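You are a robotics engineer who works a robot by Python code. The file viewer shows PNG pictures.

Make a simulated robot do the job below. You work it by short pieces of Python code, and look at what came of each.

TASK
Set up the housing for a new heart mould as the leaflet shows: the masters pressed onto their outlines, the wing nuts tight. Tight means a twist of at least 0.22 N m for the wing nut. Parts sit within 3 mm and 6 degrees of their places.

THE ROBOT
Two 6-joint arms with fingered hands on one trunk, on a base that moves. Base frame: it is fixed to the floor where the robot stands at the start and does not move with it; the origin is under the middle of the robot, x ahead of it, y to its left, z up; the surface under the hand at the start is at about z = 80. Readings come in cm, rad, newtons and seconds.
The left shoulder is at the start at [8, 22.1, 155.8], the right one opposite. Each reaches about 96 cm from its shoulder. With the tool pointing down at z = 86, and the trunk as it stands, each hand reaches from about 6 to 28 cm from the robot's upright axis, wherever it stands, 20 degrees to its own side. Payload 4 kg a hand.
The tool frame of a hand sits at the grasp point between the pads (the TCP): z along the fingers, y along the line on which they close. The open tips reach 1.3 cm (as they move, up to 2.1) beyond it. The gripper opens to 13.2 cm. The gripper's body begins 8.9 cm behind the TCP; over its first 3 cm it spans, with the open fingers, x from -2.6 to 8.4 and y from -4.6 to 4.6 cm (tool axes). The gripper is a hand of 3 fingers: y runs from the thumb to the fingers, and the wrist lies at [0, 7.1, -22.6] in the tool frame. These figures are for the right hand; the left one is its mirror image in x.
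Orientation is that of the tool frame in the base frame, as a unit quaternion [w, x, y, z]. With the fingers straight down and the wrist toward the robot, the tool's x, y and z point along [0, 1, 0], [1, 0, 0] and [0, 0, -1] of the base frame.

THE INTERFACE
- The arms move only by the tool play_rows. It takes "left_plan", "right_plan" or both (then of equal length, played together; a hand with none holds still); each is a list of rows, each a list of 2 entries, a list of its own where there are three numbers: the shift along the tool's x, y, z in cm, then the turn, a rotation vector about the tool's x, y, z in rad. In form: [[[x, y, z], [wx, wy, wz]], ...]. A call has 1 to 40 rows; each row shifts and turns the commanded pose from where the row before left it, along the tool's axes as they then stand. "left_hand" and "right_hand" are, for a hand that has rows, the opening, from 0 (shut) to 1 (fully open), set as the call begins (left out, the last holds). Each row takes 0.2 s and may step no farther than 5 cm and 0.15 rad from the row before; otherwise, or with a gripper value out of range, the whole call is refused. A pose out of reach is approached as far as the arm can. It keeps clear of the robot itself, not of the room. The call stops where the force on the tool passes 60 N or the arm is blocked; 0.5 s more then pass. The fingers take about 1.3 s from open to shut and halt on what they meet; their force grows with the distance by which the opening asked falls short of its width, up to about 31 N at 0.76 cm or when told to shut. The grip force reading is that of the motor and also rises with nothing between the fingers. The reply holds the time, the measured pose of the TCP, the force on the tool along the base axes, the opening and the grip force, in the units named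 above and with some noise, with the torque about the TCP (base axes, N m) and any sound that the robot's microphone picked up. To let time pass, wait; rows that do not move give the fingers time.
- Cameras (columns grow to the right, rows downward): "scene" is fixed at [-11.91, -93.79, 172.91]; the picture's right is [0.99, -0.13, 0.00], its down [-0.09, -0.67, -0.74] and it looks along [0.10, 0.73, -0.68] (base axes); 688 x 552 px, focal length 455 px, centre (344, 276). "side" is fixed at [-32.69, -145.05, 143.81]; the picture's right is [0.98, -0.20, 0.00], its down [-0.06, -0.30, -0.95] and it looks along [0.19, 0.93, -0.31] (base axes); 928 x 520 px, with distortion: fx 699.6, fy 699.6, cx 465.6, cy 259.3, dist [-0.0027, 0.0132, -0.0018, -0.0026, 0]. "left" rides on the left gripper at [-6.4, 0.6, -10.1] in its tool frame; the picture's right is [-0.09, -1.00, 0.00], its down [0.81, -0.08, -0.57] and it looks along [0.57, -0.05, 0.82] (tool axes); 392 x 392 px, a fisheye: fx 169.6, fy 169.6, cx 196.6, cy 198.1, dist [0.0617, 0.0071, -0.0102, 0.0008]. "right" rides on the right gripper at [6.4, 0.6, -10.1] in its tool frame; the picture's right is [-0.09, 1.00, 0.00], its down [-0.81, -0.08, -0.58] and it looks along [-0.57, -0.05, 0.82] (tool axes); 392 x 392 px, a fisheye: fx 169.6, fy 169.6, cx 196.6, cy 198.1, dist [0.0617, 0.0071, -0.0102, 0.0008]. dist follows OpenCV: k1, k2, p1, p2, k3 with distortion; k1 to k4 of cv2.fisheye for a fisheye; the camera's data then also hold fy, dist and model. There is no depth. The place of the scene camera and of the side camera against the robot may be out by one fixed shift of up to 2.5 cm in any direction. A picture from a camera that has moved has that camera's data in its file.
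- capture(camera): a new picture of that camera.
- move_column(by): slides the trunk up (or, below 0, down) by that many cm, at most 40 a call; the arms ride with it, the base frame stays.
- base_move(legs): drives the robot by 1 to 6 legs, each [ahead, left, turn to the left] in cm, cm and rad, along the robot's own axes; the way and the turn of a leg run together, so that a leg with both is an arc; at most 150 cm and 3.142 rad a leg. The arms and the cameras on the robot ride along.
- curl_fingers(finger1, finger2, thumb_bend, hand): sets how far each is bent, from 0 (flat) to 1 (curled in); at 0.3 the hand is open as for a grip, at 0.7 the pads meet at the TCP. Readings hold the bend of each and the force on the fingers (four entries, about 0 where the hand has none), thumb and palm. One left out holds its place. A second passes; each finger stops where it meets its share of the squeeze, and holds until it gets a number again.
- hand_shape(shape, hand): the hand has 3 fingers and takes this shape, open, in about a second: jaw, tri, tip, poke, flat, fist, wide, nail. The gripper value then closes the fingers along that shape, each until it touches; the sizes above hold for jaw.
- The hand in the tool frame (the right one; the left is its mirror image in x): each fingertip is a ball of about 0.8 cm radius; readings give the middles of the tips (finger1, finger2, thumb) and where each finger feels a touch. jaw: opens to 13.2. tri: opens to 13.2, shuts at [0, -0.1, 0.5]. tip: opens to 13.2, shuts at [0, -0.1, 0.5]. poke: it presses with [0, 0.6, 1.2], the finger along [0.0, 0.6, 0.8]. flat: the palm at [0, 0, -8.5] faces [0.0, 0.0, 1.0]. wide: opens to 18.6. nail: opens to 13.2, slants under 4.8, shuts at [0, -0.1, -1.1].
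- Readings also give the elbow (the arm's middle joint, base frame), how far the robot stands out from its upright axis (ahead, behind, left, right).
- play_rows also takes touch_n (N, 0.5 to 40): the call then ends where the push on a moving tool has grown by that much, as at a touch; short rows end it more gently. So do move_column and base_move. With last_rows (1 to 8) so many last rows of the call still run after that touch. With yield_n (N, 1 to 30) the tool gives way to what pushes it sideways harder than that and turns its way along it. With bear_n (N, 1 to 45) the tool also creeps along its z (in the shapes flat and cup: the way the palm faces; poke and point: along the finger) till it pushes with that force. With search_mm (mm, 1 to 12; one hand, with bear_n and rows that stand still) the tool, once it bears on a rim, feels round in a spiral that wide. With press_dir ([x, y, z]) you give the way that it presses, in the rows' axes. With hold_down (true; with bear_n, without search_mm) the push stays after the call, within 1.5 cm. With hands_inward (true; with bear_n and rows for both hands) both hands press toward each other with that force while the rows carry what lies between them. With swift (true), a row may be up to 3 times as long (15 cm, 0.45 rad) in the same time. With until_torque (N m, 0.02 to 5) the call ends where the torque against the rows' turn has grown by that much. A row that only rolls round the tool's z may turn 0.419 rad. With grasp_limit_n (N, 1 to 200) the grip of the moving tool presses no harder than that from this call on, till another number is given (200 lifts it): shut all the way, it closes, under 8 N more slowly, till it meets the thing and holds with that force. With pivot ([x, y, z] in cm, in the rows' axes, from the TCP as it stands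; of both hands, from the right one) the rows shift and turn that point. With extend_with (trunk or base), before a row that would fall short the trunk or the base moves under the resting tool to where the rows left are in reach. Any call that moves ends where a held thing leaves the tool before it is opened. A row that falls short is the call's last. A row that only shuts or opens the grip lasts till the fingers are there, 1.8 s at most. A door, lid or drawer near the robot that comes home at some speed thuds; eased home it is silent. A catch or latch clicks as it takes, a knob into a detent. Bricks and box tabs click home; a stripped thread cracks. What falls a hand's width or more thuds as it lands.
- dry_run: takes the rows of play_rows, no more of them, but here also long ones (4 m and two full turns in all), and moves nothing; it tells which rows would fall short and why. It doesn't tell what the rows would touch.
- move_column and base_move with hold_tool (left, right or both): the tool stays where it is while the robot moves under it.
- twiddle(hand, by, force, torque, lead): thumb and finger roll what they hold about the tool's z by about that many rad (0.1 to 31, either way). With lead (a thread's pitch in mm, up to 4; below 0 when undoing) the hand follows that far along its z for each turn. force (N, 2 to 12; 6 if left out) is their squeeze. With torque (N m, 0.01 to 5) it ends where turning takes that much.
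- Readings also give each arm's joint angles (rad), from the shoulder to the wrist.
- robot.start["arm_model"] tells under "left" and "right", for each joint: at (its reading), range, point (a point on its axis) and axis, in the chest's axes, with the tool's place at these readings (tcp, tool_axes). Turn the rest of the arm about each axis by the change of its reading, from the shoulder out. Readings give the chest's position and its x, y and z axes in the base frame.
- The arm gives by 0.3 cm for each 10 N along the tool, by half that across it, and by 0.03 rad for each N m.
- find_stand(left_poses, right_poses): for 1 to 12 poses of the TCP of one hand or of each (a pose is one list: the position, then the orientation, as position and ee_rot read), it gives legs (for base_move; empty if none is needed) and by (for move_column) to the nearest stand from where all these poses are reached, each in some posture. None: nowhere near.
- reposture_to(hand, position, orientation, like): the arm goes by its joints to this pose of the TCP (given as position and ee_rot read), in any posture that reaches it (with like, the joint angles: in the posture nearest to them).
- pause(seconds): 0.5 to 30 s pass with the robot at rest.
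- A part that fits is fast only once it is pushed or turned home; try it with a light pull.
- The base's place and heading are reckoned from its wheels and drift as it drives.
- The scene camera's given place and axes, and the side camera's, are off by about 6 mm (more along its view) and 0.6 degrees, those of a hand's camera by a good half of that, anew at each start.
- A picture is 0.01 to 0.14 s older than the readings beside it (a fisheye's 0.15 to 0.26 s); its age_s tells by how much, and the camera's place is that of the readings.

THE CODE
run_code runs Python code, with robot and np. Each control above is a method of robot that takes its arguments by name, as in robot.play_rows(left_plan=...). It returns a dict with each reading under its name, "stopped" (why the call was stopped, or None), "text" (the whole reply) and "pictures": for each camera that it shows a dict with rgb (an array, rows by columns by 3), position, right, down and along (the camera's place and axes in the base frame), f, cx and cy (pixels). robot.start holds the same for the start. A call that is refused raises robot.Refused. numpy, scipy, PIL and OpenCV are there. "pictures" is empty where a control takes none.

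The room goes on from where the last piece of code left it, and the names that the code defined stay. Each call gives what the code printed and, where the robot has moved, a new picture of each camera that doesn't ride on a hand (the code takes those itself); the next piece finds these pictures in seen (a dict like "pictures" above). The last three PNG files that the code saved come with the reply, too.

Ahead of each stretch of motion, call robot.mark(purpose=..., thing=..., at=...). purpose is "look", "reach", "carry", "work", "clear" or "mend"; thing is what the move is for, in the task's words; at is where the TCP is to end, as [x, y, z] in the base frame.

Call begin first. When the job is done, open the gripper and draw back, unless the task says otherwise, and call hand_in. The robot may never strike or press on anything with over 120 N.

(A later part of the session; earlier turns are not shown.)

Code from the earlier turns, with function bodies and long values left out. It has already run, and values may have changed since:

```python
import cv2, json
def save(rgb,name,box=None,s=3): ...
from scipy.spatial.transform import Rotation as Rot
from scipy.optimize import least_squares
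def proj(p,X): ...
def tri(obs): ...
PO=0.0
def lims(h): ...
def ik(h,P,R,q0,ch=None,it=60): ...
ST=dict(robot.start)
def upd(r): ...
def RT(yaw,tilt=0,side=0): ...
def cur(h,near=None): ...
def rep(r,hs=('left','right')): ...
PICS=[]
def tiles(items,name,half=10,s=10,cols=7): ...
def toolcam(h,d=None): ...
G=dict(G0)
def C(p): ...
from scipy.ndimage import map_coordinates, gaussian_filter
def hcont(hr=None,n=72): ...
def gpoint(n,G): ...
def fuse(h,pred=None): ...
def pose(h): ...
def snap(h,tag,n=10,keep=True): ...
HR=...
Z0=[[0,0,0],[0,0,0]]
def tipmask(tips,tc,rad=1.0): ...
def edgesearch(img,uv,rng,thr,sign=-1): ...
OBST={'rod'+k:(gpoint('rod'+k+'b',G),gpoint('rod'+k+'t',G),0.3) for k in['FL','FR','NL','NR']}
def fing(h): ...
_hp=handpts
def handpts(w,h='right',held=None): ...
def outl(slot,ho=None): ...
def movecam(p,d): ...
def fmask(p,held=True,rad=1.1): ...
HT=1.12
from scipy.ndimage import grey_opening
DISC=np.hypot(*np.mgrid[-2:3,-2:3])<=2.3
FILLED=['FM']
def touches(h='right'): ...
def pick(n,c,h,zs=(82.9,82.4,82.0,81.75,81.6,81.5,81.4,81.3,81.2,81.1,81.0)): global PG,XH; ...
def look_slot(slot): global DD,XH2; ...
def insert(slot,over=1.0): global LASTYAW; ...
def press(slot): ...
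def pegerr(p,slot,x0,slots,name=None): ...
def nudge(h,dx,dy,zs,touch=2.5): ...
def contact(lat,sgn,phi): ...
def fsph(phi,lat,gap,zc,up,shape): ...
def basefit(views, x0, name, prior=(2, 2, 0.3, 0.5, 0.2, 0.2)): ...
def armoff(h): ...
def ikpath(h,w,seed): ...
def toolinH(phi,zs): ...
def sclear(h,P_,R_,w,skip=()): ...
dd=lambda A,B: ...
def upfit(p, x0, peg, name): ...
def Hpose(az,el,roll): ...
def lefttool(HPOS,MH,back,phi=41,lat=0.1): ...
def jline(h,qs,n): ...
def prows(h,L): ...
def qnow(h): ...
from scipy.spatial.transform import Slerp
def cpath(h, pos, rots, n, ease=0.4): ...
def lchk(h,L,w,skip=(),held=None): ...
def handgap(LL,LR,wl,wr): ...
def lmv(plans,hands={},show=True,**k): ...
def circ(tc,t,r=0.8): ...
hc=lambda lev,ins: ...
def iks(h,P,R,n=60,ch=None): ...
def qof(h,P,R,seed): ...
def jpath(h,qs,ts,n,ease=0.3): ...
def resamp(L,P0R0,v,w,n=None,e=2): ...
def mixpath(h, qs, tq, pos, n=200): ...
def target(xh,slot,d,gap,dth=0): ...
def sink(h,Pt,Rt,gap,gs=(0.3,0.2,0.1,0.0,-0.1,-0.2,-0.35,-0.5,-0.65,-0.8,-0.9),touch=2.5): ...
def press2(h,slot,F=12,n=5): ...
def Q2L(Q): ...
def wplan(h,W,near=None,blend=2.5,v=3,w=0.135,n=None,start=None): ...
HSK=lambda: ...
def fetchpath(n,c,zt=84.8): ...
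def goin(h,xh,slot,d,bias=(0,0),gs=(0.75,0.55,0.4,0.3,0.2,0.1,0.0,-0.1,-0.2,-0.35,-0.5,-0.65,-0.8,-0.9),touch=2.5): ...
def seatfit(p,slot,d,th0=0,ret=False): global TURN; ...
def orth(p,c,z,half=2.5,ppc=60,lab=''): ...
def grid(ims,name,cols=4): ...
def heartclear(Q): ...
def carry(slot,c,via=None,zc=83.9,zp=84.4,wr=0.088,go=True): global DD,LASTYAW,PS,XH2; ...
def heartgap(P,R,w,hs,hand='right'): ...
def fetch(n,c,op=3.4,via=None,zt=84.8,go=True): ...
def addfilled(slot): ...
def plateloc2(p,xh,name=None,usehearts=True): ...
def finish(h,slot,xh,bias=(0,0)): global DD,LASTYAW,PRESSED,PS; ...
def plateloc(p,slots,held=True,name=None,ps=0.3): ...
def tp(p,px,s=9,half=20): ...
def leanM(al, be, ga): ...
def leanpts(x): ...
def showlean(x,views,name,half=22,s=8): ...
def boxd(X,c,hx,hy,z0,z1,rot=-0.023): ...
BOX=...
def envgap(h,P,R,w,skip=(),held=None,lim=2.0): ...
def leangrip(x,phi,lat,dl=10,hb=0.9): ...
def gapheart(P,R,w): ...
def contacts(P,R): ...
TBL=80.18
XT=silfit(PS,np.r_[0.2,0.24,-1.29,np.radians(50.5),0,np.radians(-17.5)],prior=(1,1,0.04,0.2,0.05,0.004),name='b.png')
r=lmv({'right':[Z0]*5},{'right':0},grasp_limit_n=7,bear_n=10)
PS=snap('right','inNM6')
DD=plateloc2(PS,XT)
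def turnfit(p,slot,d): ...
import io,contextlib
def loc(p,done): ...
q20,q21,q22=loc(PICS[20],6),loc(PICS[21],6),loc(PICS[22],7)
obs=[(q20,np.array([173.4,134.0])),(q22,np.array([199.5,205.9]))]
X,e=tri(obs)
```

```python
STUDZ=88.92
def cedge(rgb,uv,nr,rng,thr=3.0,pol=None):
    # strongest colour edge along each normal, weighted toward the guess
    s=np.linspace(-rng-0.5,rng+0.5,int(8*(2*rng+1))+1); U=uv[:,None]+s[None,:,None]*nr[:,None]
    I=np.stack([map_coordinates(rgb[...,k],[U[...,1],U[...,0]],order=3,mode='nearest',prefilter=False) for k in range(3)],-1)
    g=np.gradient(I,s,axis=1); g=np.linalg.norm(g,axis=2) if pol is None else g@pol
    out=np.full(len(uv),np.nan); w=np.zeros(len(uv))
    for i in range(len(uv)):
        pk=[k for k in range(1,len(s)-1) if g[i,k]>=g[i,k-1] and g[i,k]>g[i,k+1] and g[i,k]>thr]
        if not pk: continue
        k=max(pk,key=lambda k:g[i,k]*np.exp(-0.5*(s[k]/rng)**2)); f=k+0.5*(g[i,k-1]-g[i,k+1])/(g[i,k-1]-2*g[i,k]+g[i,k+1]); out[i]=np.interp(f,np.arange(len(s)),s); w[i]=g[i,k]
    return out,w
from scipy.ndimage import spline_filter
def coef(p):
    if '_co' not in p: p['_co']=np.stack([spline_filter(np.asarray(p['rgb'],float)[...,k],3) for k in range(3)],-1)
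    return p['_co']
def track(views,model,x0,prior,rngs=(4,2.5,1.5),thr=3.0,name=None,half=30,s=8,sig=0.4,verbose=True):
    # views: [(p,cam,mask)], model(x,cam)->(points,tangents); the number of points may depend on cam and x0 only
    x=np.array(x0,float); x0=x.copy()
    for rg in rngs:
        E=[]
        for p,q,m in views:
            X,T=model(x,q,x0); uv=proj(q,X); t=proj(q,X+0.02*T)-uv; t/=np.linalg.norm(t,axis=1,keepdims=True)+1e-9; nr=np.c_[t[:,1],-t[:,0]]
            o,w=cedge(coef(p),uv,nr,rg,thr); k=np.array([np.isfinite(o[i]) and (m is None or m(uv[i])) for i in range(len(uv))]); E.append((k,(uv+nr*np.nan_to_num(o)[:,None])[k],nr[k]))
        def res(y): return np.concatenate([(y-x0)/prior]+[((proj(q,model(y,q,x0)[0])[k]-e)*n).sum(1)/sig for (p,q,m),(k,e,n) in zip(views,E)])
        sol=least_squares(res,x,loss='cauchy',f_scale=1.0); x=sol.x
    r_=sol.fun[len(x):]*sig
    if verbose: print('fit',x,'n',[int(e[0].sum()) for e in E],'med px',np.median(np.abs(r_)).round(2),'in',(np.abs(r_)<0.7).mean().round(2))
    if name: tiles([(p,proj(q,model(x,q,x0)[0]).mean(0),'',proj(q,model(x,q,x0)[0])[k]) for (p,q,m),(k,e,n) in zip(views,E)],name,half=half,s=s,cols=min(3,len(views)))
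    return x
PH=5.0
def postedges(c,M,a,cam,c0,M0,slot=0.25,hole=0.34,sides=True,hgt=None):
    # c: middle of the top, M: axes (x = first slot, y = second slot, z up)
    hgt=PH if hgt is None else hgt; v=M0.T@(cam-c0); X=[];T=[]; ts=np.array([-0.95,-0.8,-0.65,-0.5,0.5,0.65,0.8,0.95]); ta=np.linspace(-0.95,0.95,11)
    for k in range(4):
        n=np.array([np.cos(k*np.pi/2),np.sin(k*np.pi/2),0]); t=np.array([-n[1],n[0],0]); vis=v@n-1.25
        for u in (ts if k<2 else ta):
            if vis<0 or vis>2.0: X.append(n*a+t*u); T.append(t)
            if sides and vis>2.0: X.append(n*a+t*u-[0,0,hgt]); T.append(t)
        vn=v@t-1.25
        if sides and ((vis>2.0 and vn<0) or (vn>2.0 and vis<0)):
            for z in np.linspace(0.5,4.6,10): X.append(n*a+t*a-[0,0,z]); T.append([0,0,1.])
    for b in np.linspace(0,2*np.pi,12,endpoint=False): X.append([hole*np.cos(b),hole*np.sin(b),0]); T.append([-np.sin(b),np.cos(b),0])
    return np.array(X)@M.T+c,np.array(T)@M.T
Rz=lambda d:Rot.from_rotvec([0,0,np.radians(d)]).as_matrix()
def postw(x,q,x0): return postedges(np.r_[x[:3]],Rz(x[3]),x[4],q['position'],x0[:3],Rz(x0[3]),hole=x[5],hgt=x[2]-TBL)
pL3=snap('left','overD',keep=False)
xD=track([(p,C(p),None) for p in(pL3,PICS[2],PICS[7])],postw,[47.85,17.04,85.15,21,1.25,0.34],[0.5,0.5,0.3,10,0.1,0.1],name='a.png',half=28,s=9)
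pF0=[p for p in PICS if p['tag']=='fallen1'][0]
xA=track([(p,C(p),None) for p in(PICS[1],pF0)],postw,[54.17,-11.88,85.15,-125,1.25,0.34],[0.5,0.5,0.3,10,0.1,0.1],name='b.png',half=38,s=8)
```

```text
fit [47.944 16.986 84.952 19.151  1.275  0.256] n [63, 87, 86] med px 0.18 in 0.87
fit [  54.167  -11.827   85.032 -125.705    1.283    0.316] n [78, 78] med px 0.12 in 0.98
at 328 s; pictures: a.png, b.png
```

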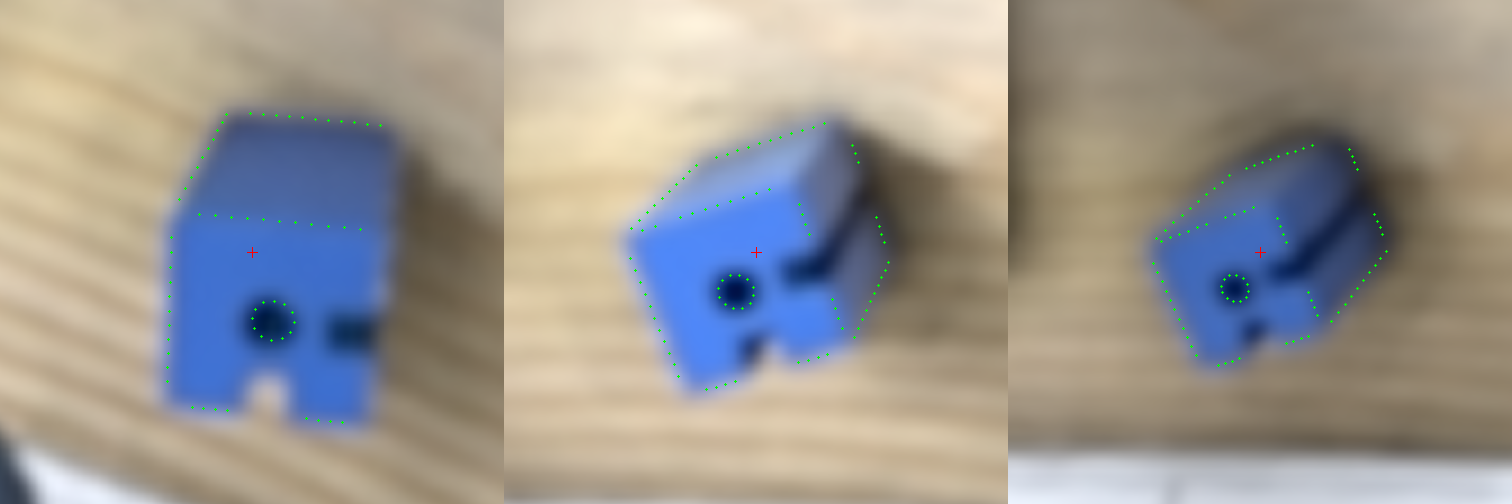

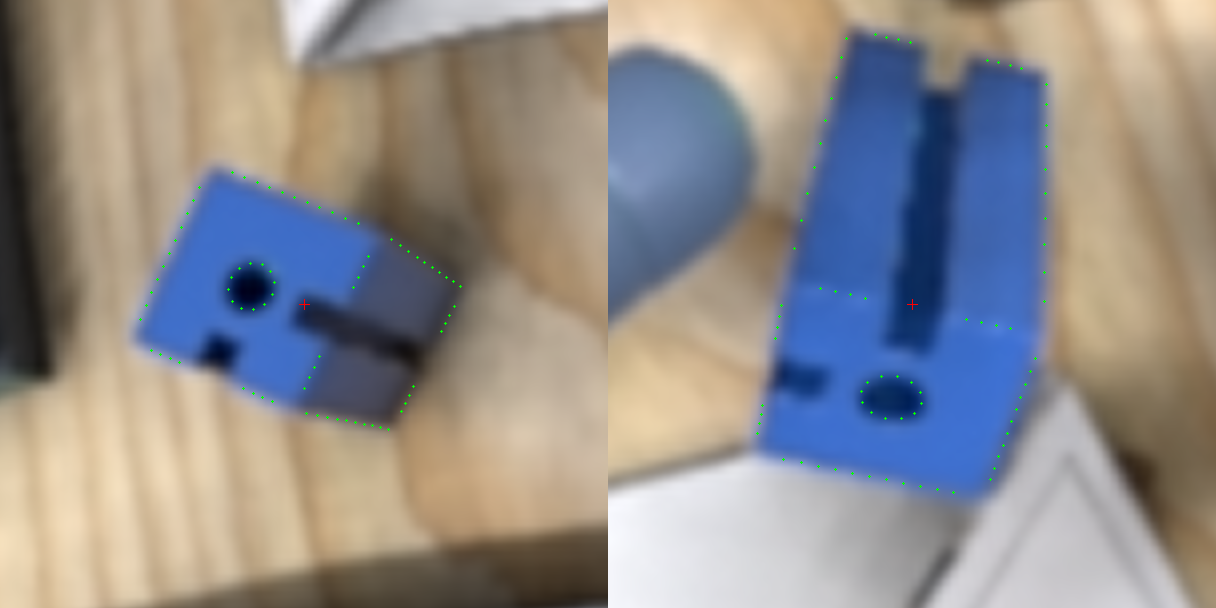

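```python
xB=track([(p,C(p),None) for p in(PICS[1],)],postw,[71.55,-17.26,85.05,-10,1.285,0.32],[0.5,0.5,0.05,10,0.02,0.02],name='a.png',half=30,s=8)
xC=track([(p,C(p),None) for p in(PICS[1],)],postw,[70.45,-23.9,85.05,18,1.285,0.32],[0.5,0.5,0.05,10,0.02,0.02],name='b.png',half=30,s=8)
POST={'A':xA,'B':xB,'C':xC,'D':xD}; PSI={'NR':0,'FR':90,'FL':180,'NL':-90}; PH=4.9; PTZ=85.07
print(robot.start['arm_model']['right'])
```

```text
fit [ 71.621 -17.226  85.078 -11.87    1.283   0.304] n [81] med px 0.08 in 1.0
fit [ 70.47  -23.894  85.11   16.108   1.28    0.281] n [84] med px 0.13 in 0.93
{'at': [0.0, 0.67719, 0.0, 0.65014, 0.0, -2.02301, 0.0], 'range': [[-1.8675, 1.8675], [-1.15192, 2.16421], [0.0, 0.0], [0.03491, 2.56563], [-2.86234, 2.86234], [-2.00713, 2.00713], [-3.00197, 3.00197]], 'point': [[7.42, -22.17, 10.39], [7.46, -22.16, 0.03], [14.54, -22.16, -8.71], [34.0, -22.15, -26.73], [43.73, -22.15, -33.01], [66.32, -22.14, -38.54], [61.85, -22.14, -43.93]], 'axis': [[0.0035, 0.0005, -1.0], [-0.0001, -1.0, -0.0005], [0.0, 0.0, 0.0], [-0.0001, -1.0, -0.0005], [0.9713, 0.0001, -0.2378], [0.0, -1.0, -0.0004], [-0.6383, 0.0004, -0.7698]], 'slides': [False, False, False, False, False, False, False], 'tcp': [59.38, -22.13, -61.15], 'tool_axes': [[0.0, 1.0, 0.0004], [1.0, 0.0, 0.0058], [0.0058, 0.0004, -1.0]]}
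at 328 s; pictures: a.png, b.png
```

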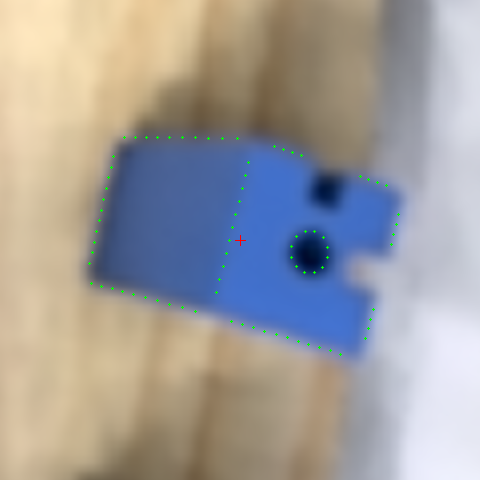

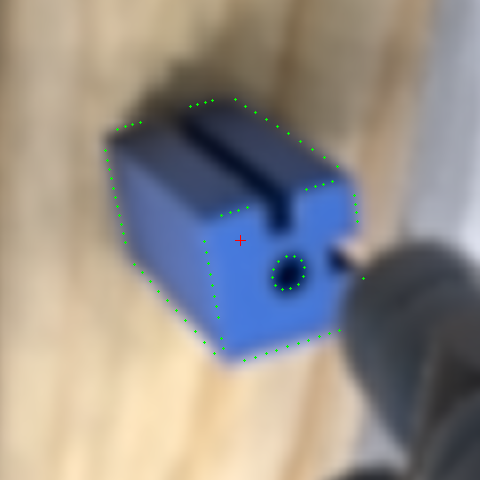

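```python
def leafd(X):
    dn=(X-[53.2,0,80.4])@[-0.866,0,0.5]; dy=np.maximum(-8.3-X[:,1],X[:,1]-34.3); dz=X[:,2]-107.5
    q=np.c_[dn,dy,dz]; return np.linalg.norm(np.maximum(q,0),axis=1)+np.minimum(q.max(1),0)
def envgap(h,P,R,w,skip=(),held=None,lim=2.0,jaw=None):
    H=(_hp if jaw else handpts)(w,h,held); X=H[:,:3]@R.T+P; res={'table':(X[:,2]-H[:,3]).min()-TBL,'wall':(76-X[:,0]-H[:,3]).min(),'leaflet':(leafd(X)-H[:,3]).min()}
    for n,b in BOX.items():
        if n not in skip: res[n]=(boxd(X,*b)-H[:,3]).min()
    for n,(a,b,r) in OBST.items():
        if n in skip: continue
        t=np.clip((X-a)@(b-a)/((b-a)@(b-a)),0,1); res[n]=(np.linalg.norm(X-a-t[:,None]*(b-a),axis=1)-H[:,3]-r).min()
    return {k:round(float(v),1) for k,v in res.items() if v<lim}
for k in 'ABCD':
    OBST.pop('p'+k,None); BOX['p'+k]=(POST[k][:2],1.3,1.3,80,85.1,np.radians(POST[k][3]))
def pgrip(c,psi,k,s,g=None):
    R=RT(psi+90*k,0,s); g=1.0+1.2*abs(np.sin(np.radians(s))) if g is None else g
    return np.array(c)-[0,0,g]-R[:,2]*0.5,R
def stud(n): return gpoint('rod'+n+'t',G)[:2]
def best_ik(h,P,R,dz):
    out=[]; L=lims(h); off=armoff(h)+[0,0,dz]
    for j6 in(-2.2,-0.8,0.8,2.2):
        q,ok=ik(h,P,R,[0,0,1.3,0,-1.3,j6],off,it=80); q=(q+np.pi)%(2*np.pi)-np.pi
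        if ok and q[4]<0 and q[2]>0: out.append((round(float(np.minimum(q-L[:,0],L[:,1]-q).min()),2),q))
    return max(out,key=lambda o:o[0]) if out else (-9,None)
PT0=np.degrees(G['pt'])
for nm,h in[('A','right'),('B','right'),('C','right'),('D','left')]:
    x=POST[nm]
    for k in range(4):
        for s in((0,) if nm in'AD' else (0,20,30,40,-20,-30,-40)):
            P_,R_=pgrip(np.r_[x[:2],PTZ],x[3],k,s); e=envgap(h,P_,R_,4.0,skip=('p'+nm,),jaw=True,lim=1.5)
            if e and min(e.values())<0.4: continue
            print(nm,'k',k,'yaw',round((x[3]+90*k+180)%360-180),'s',s,e,[best_ik(h,P_,R_,dz)[0] for dz in(0,-8,-16,-24)])
            for st in PSI:
                P2,R2=pgrip(np.r_[stud(st),STUDZ+PH+0.8],PSI[st]+PT0,k,s); P3,_=pgrip(np.r_[stud(st),81.65+PH],PSI[st]+PT0,k,s)
                e=envgap(h,P3,R2,4.0,skip=('rod'+st,'p'+nm),jaw=True,lim=1.0)
                print('       ',st,round((PSI[st]+PT0+90*k+180)%360-180),[min(best_ik(h,P2,R2,dz)[0],best_ik(h,P3,R2,dz)[0]) for dz in(0,-8,-16,-24)],e)
```

```text
A k 1 yaw -36 s 0 {'leaflet': 0.8, 'rodFR': 1.5} [-9, 0.14, -0.1, -0.29]
        NR 89 [-0.02, -0.21, -0.4, -0.57] {}
        FR 179 [0.39, 0.31, 0.24, 0.17] {}
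        FL -91 [0.82, 0.63, 0.44, 0.26] {}
        NL -1 [0.0, -0.19, -0.37, -0.52] {}
A k 3 yaw 144 s 0 {'rodFR': 1.2} [0.94, 0.88, 0.68, 0.49]
        NR -91 [0.65, 0.41, 0.21, 0.04] {}
        FR -1 [-0.15, -0.38, -0.59, -0.78] {}
        FL 89 [-9, -0.09, -0.28, -0.43] {}
        NL 179 [0.73, 0.54, 0.34, 0.14] {}
C k 1 yaw 106 s 0 {'wall': 0.9, 'pB': 0.5} [-9, -9, 0.62, 0.49]
        NR 89 [-0.02, -0.21, -0.4, -0.57] {}
        FR 179 [0.39, 0.31, 0.24, 0.17] {}
        FL -91 [0.82, 0.63, 0.44, 0.26] {}
        NL -1 [0.0, -0.19, -0.37, -0.52] {}
C k 1 yaw 106 s -20 {'pB': 0.7} [-9, 0.7, 0.86, 0.68]
        NR 89 [0.1, -0.07, -0.25, -0.41] {}
        FR 179 [0.0, 0.09, 0.15, 0.19] {}
        FL -91 [-9, 0.46, 0.29, 0.15] {}
        NL -1 [-0.07, -0.29, -0.48, -0.64] {}
C k 1 yaw 106 s -30 {'pB': 0.8} [-9, 0.83, 1.01, 0.82]
        NR 89 [0.13, -0.04, -0.2, -0.35] {}
        FR 179 [-0.12, -0.13, 0.02, 0.12] {}
        FL -91 [-9, 0.41, 0.25, 0.11] {'leaflet': -1.1}
        NL -1 [-9, -0.32, -0.52, -0.69] {}
C k 1 yaw 106 s -40 {'frF': 1.2, 'frL': 1.2, 'pB': 1.1} [-9, 0.87, 1.18, 0.99]
        NR 89 [0.13, -0.03, -0.17, -0.3] {}
        FR 179 [0.07, -0.13, -0.13, 0.04] {}
        FL -91 [-9, -9, 0.22, 0.09] {'leaflet': -3.1}
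        NL -1 [-9, -0.31, -0.54, -0.72] {}
C k 3 yaw -74 s 20 {'wall': 1.0, 'pB': 1.3} [-9, -9, 0.48, 0.29]
        NR -91 [0.57, 0.35, 0.12, -0.08] {}
        FR -1 [-0.1, -0.32, -0.51, -0.67] {}
        FL 89 [-9, -9, -0.33, -0.51] {}
        NL 179 [0.48, 0.31, 0.15, -0.0] {}
C k 3 yaw -74 s 30 {} [-9, 0.21, 0.54, 0.38]
        NR -91 [0.51, 0.37, 0.13, -0.09] {}
        FR -1 [-0.08, -0.29, -0.47, -0.62] {}
        FL 89 [-9, -9, -9, -0.52] {}
        NL 179 [0.4, 0.24, 0.09, -0.04] {}
C k 3 yaw -74 s 40 {} [-9, 0.41, 0.62, 0.47]
        NR -91 [0.48, 0.39, 0.17, -0.06] {}
        FR -1 [-0.06, -0.27, -0.44, -0.57] {'pA': 0.6}
        FL 89 [-9, -9, -9, -9] {'leaflet': -2.6}
        NL 179 [-9, 0.18, 0.04, -0.07] {}
D k 0 yaw 19 s 0 {} [0.21, -0.09, -0.32, -0.53]
        NR -1 [-0.01, -0.21, -0.39, -0.54] {}
        FR 89 [0.81, 0.62, 0.43, 0.26] {}
        FL 179 [0.37, 0.29, 0.22, 0.16] {}
        NL -91 [-0.01, -0.2, -0.39, -0.55] {}
D k 1 yaw 109 s 0 {} [0.85, 0.66, 0.48, 0.3]
        NR 89 [0.78, 0.62, 0.43, 0.27] {}
        FR 179 [0.77, 0.64, 0.54, 0.36] {}
        FL -91 [0.17, -0.02, -0.19, -0.33] {}
        NL -1 [-0.19, -0.4, -0.62, -0.8] {}
D k 2 yaw -161 s 0 {} [0.71, 0.56, 0.45, 0.37]
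        NR 179 [0.74, 0.55, 0.36, 0.15] {}
        FR -91 [-9, -0.08, -0.26, -0.41] {}
        FL -1 [-0.14, -0.37, -0.59, -0.78] {}
        NL 89 [0.65, 0.43, 0.22, 0.05] {}
D k 3 yaw -71 s 0 {} [0.37, 0.14, -0.06, -0.23]
        NR -91 [-0.11, -0.32, -0.51, -0.68] {}
        FR -1 [-9, -0.17, -0.37, -0.54] {}
        FL 89 [0.56, 0.37, 0.2, 0.03] {}
        NL 179 [0.61, 0.37, 0.16, -0.01] {}
at 328 s; pictures: none, as the robot has not moved
```

```python
def pathgap(h,L,w,skip=(),held=None,jaw=None,lim=2.0):
    res={}
    for P,R in L:
        for k,v in envgap(h,P,R,w,skip,held,lim,jaw).items(): res[k]=min(res.get(k,99),v)
    return res
def jchk(h,L,dz=0,q=None):
    q=qnow(h) if q is None else q; off=armoff(h)+[0,0,dz]; Lm=lims(h); worst=np.ones(6)*9; bad=[]; dq=0
    for i,(P,R) in enumerate(L):
        q2,ok=ik(h,P,R,q,off); dq=max(dq,np.abs(q2-q).max()); q=q2; m=np.minimum(q-Lm[:,0],Lm[:,1]-q); worst=np.minimum(worst,m)
        if not ok or m.min()<0.02: bad.append(i)
    print(h,'n',len(L),'bad',bad,'margins',worst,'end',q,'dq',round(dq,2)); return not bad
w0=cur('right',118)
Q=wplan('right',[np.r_[w0[:2],85,118,0,0],[39,-3.5,90.5,125,0,0],[47,-9,92.3,137,0,0],[54.17,-11.83,91.3,144.3,0,0]],near=118,blend=2,v=2.6)
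Q=np.vstack([w0,w0+[0,0,0.5,0,0,0],Q[Q[:,2]>w0[2]+0.9]]); L=Q2L(Q); ok=jchk('right',L); print(pathgap('right',L[3:],2.5),handgap([pose('left')]*len(L),L,3.4,2.5).min())
print('open jaw',envgap('right',*L[-1],13.2,jaw=True,lim=3),envgap('left',*pose('left'),13.2,jaw=True,lim=3))
if ok:
    robot.mark(purpose='reach',thing='corner post',at=[54.17,-11.83,84.6])
    rows=prows('right',L); rows[0][0][2]-=0.35
    r=lmv({'right':rows+[Z0]},{'right':2.4/13.2}); fuse('right')
```

```text
right n 15 bad [] margins [0.991 1.13  1.076 2.163 0.423 1.024] end [-0.344  0.155  1.288 -0.636 -1.096 -1.978] dq 0.1
{} 4.96383542222031
open jaw {'rodFR': 1.0} {}
t=331.2 stopped=None
 right [ 54.097 -11.871  91.538 144.16   -0.06    0.214] F=[ 0.6  0.8 -0.8] T=[0.01 0.03 0.01] w=2.40 gf=0.0
at 331 s; pictures: scene, side
```

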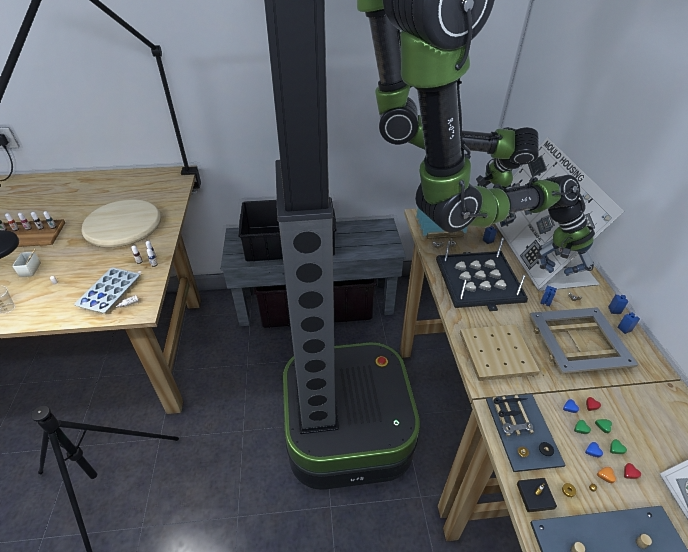

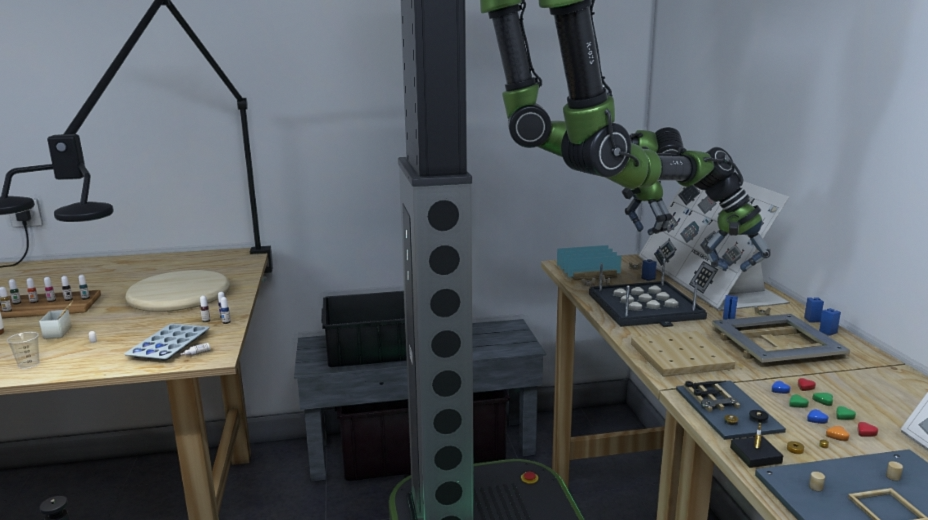

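```python
for h in('right','left'):
    pr=pose(h); r=upd(robot.hand_shape(shape='jaw',hand=h)); fuse(h,pr)
rep(r); pA_=snap('right','overA'); pD_=snap('left','overD2')
def nomask(p):
    w=ST[p['hand']+'_width']; tc=toolcam(p['hand']); H=handpts(w,p['hand']); H=H[H[:,2]>-9.5]; uv=proj(tc,H[:,:3]); rr=H[:,3]*1.05/np.linalg.norm(H[:,:3]-tc['position'],axis=1)*178
    return lambda e:(np.linalg.norm(uv-e,axis=1)>rr).all() and np.hypot(*(e-[196,198]))<188 and e[1]<322
PR0=[0.5,0.5,0.03,10,0.02,0.02]
xA1=track([(pA_,C(pA_),nomask(pA_))],postw,np.r_[xA[:2],PTZ,xA[3],1.285,0.31],PR0,name='a.png',half=30,s=10)
xD1=track([(pD_,C(pD_),nomask(pD_))],postw,np.r_[xD[:2],PTZ,xD[3],1.285,0.28],PR0,name='b.png',half=30,s=10)
save(pA_['rgb'],'r.png',s=3)
```

```text
t=333.0 stopped=None
 left [ 46.963  17.623  92.387 -71.851   5.165   0.338] F=[ 0.   0.1 -0.1] T=[0.01 0.   0.03] w=13.11 gf=0.0
 right [ 54.028 -11.891  91.462 144.057  -0.163   0.382] F=[ 0.4 -0.1 -0.6] T=[-0.01  0.   -0.01] w=13.18 gf=0.1
fit [  54.206  -11.867   85.084 -126.05     1.275    0.318] n [78] med px 0.11 in 0.97
fit [47.905 17.003 85.069 18.84   1.278  0.271] n [63] med px 0.14 in 0.97
at 333 s; pictures: scene, side, a.png, b.png, r.png
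```

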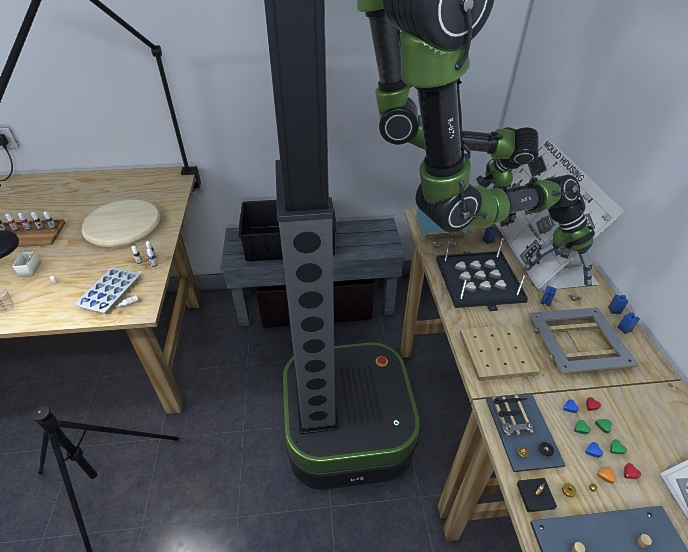

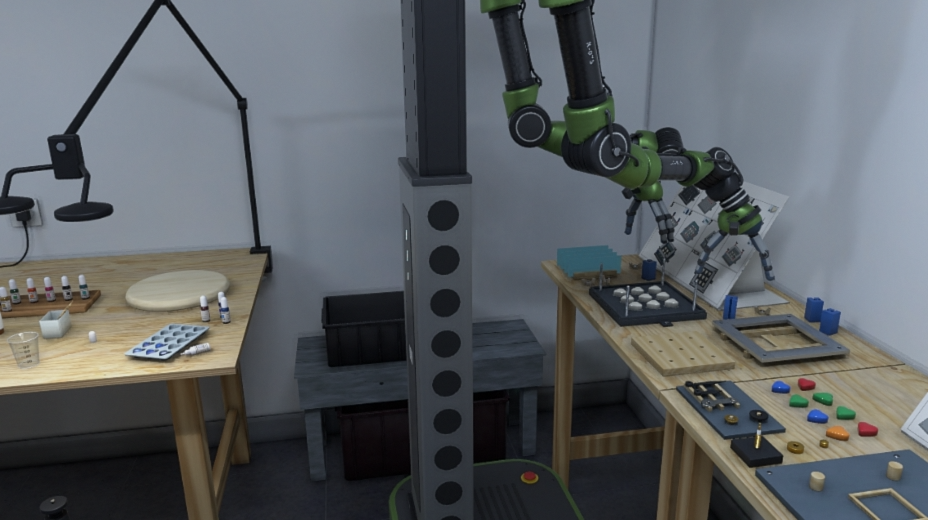

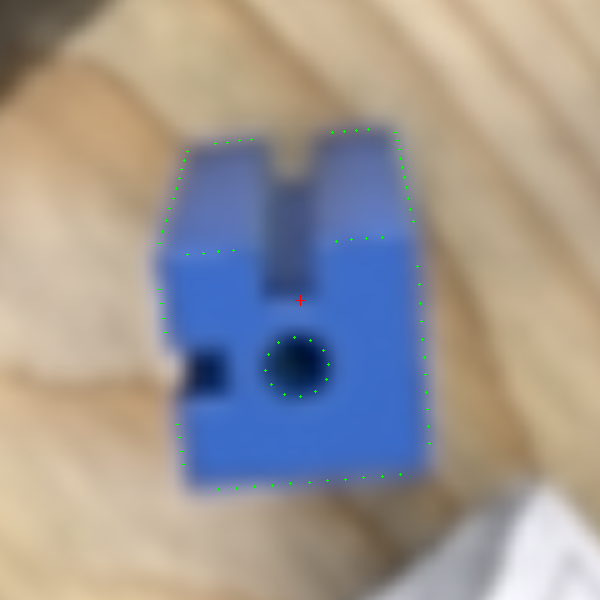

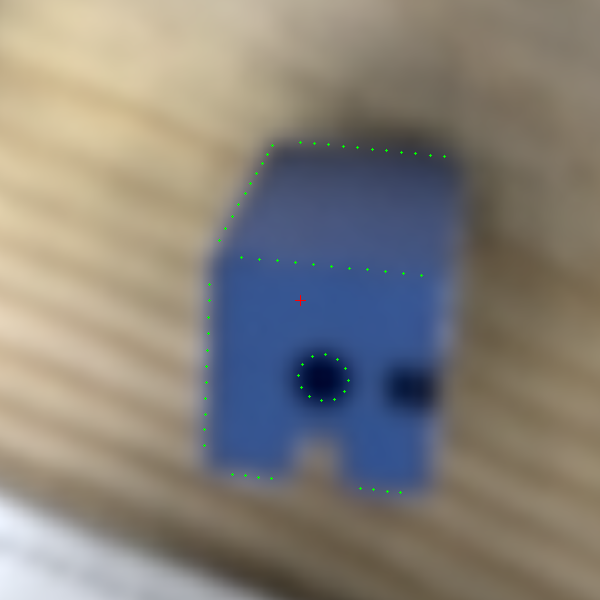

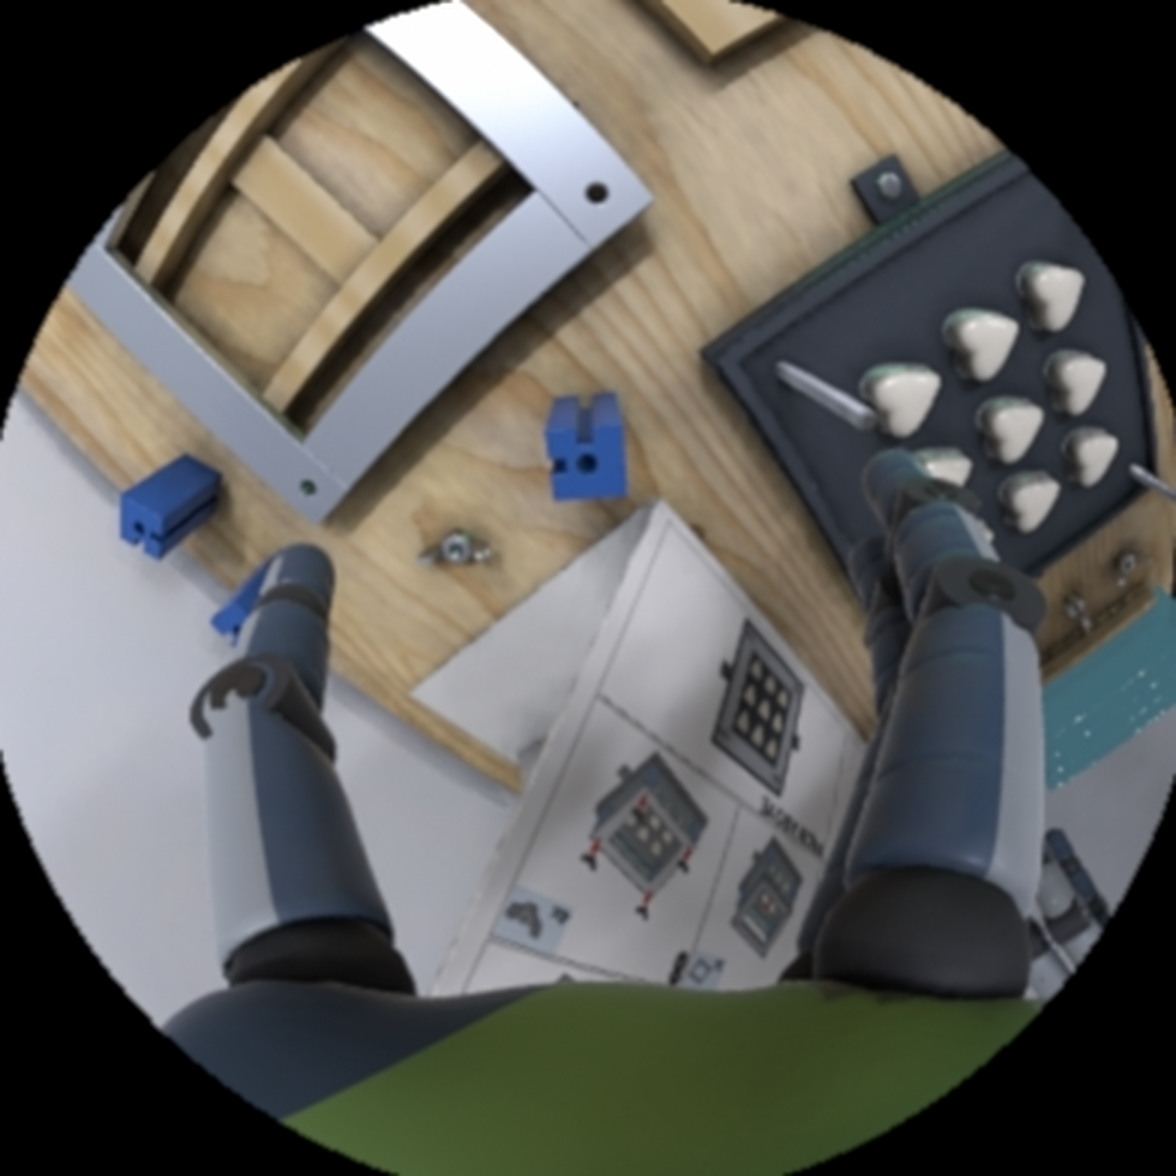

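```python
xA2=(xA1+np.r_[xA[:2],PTZ,xA[3],xA1[4:]])/2*0.4+xA1*0.6; xD2=xD1
plans={}
for h,x,k in[('right',xA2,3),('left',xD2,3)]:
    Pg,Rg=pgrip(np.r_[x[:2],PTZ],x[3],k,0,1.2); Pg=Pg+Rg[:,1]*0.03; P0,R0=pose(h); S=Slerp([0,1],Rot.from_matrix([R0,Rg])); L=[]
    for i,z in enumerate([P0[2]-0.2,P0[2]-0.6,90.3,89.3,88.2,87.2,86.3,85.6,85.0,84.6,Pg[2],Pg[2]]):
        u=min(1,(i+1)/5); L.append((np.r_[P0[:2]+(Pg[:2]-P0[:2])*u,z],S(u).as_matrix()))
    plans[h]=L; jchk(h,L); print(Pg,pathgap(h,L[4:],3.9,skip=('pA','pD'),jaw=True))
robot.mark(purpose='reach',thing='corner post',at=plans['right'][-1][0].tolist())
r=lmv(plans,{'right':3.9/13.2,'left':3.9/13.2},grasp_limit_n=15); fing('right'); fing('left')
pA_=snap('right','atA'); pD_=snap('left','atD')
xA3=track([(pA_,C(pA_),nomask(pA_))],postw,xA2,PR0,name='a.png',half=45,s=8)
xD3=track([(pD_,C(pD_),nomask(pD_))],postw,xD2,PR0,name='b.png',half=45,s=8)
for h,x in[('right',xA3),('left',xD3)]: P_,R_=pose(h); print(h,'post in tool',R_.T@(x[:3]-P_),(x[3]-cur(h)[3])%90)
```

```text
right n 12 bad [] margins [1.52  1.299 0.948 2.131 0.899 1.026] end [-0.345  0.226  0.983 -0.732 -0.918 -1.798] dq 0.05
[ 54.174 -11.841  84.37 ] {'rodFR': 1.2, 'leaflet': 1.6}
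left n 12 bad [] margins [1.596 1.263 0.906 2.294 0.184 1.934] end [-0.272  0.257  0.941 -0.559 -1.632 -0.88 ] dq 0.08
[47.915 16.975 84.37 ] {}
t=335.7 stopped=None
 right [ 54.254 -11.821  84.396 144.02   -0.18   -0.114] F=[-0.8 -0.6  0.1] T=[0.01 0.01 0.02] w=3.88 gf=0.0
 left [ 47.901  17.016  84.373 -71.07    0.112   0.103] F=[ 0.9  0.  -1.3] T=[ 0.   -0.02  0.01] w=3.77 gf=0.0
 ff [0.0, 0.0, 0.1, 0.1, 0.0, 0.1] tips [[1.2, 2.76, 0.54], [-1.21, 2.78, 0.5], [-0.01, -2.76, 0.49]] [] []
 ff [0.0, 0.0, 0.0, 0.0, 0.0, 0.0] tips [[-1.24, 2.73, 0.55], [1.19, 2.81, 0.64], [-0.03, -2.81, 0.43]] [] []
fit [  54.108  -11.877   85.087 -125.952    1.266    0.33 ] n [78] med px 0.16 in 0.94
fit [47.896 17.08  85.061 19.061  1.268  0.304] n [81] med px 0.15 in 0.93
right post in tool [ 0.13   0.083 -0.691] 0.02765744359879818
left post in tool [ 0.018 -0.061 -0.689] 0.13057916147744209
at 336 s; pictures: scene, side, a.png, b.png
```

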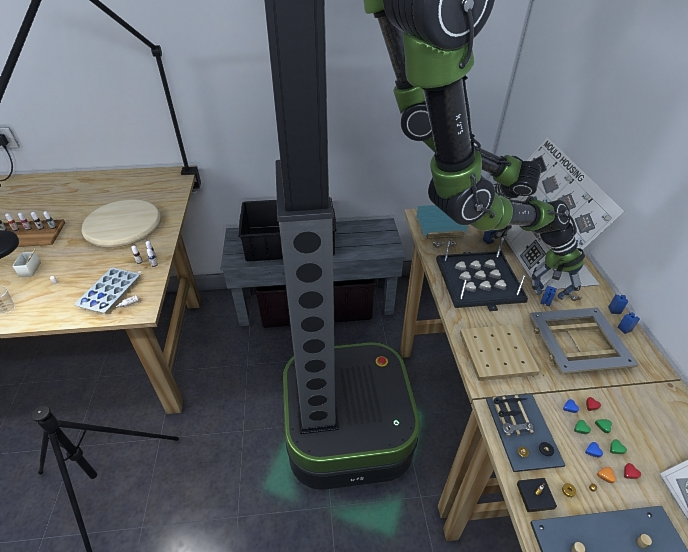

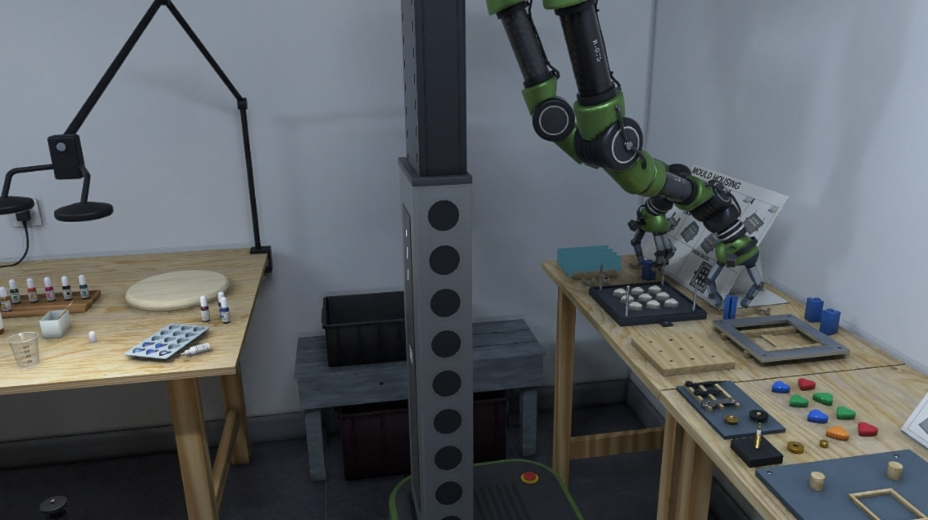

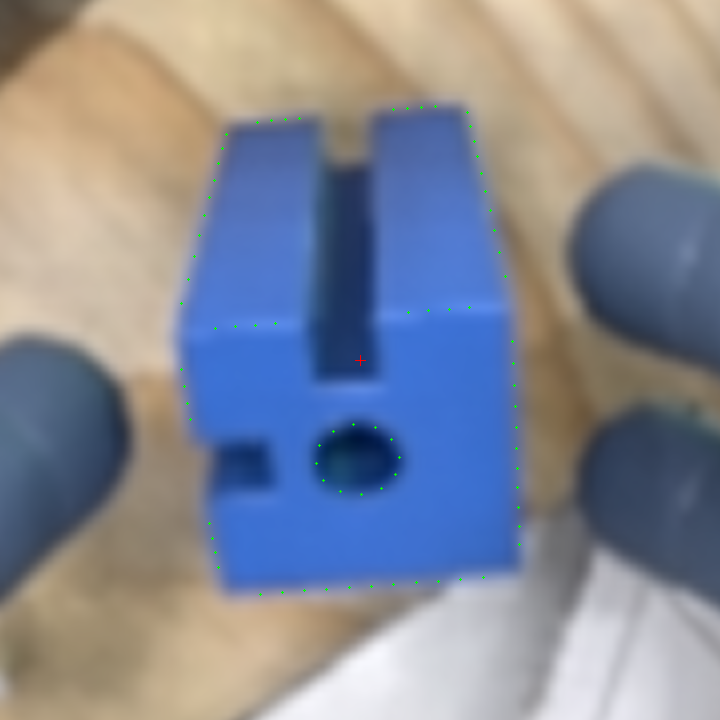

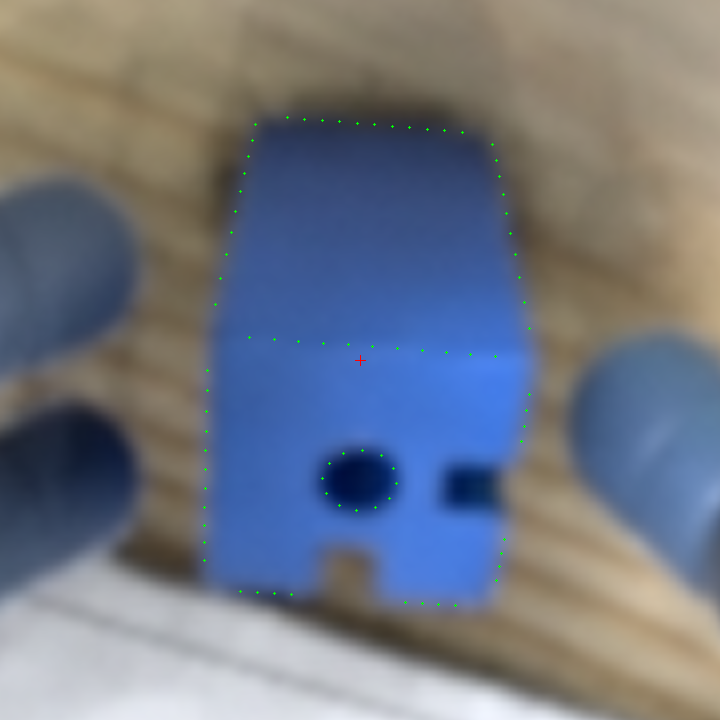

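```python
r=lmv({'right':[[[0.11,0.08,0],[0,0,0]],Z0,Z0,Z0],'left':[[[0.01,-0.04,0],[0,0,0]],Z0,Z0,Z0]},{'right':0,'left':0},grasp_limit_n=15); fing('right'); fing('left')
def pframe(x,k,s=0):
    # held post in the tool frame: x=[top middle xyz, small turn (post axes), half width, hole]
    return np.array(x[:3]),RT(90*k,0,s).T@Rot.from_rotvec(x[3:6]).as_matrix()
def heldpost(p,x0,k,s=0,prior=(0.3,0.3,0.05,0.05,0.05,0.1,0.02,0.02),name=None,rngs=(4,2.5,1.5)):
    tc=toolcam(p['hand'])
    def mod(x,q,x0): return postedges(*pframe(x,k,s),x[6],q['position'],*pframe(x0,k,s),hole=x[7],hgt=PH)
    m=tipmask(p['tips'],tc,0.95)
    x=track([(p,tc,m)],mod,x0,prior,rngs=rngs,name=name,half=45,s=8,verbose=False); c,M=pframe(x,k,s)
    print(p['hand'],'top',c,'bottom',c-M[:,2]*PH,'turn deg',np.degrees(x[3:6]),x[6:]); return x
gA=snap('right','gripA'); gD=snap('left','gripD')
XA=heldpost(gA,[0,0,-0.69,0,0,0,1.27,0.33],3,name='a.png'); XD=heldpost(gD,[0,0,-0.69,0,0,0,1.27,0.3],3,name='b.png')
```

```text
t=337.0 stopped=None
 right [ 54.16  -11.862  84.455 144.016  -0.225  -0.156] F=[-0.8  0.2 -1.2] T=[-0.01  0.02 -0.02] w=2.22 gf=14.3
 left [ 47.887  17.061  84.365 -71.034   0.161   0.141] F=[-0.3 -0.2  0.2] T=[ 0.03 -0.01  0.02] w=2.21 gf=14.8
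 ff [7.1, 7.1, 0.0, 0.1, 14.9, 0.0] tips [[1.22, 1.97, 0.44], [-1.16, 1.95, 0.47], [0.05, -1.87, 0.31]] ['right_touch: [[1.18, 1.44, 0.5], [-1.06, 1.42, 0.54], [0.02, -1.31, 0.32]]'] []
 ff [7.0, 6.9, 0.0, 0.0, 14.9, 0.0] tips [[-1.21, 1.88, 0.57], [1.2, 1.75, 0.42], [-0.03, -1.86, 0.33]] ['left_touch: [[-1.26, 1.4, 0.55], [1.09, 1.34, 0.52], [-0.03, -1.28, 0.29]]'] []
right top [-0.021  0.046 -0.681] bottom [0.044 0.013 4.219] turn deg [ 0.392 -0.759 -1.072] [1.266 0.333]
left top [-0.002 -0.036 -0.706] bottom [ 0.052 -0.119  4.193] turn deg [ 0.959 -0.652  1.77 ] [1.282 0.309]
at 337 s; pictures: scene, side, a.png, b.png
```

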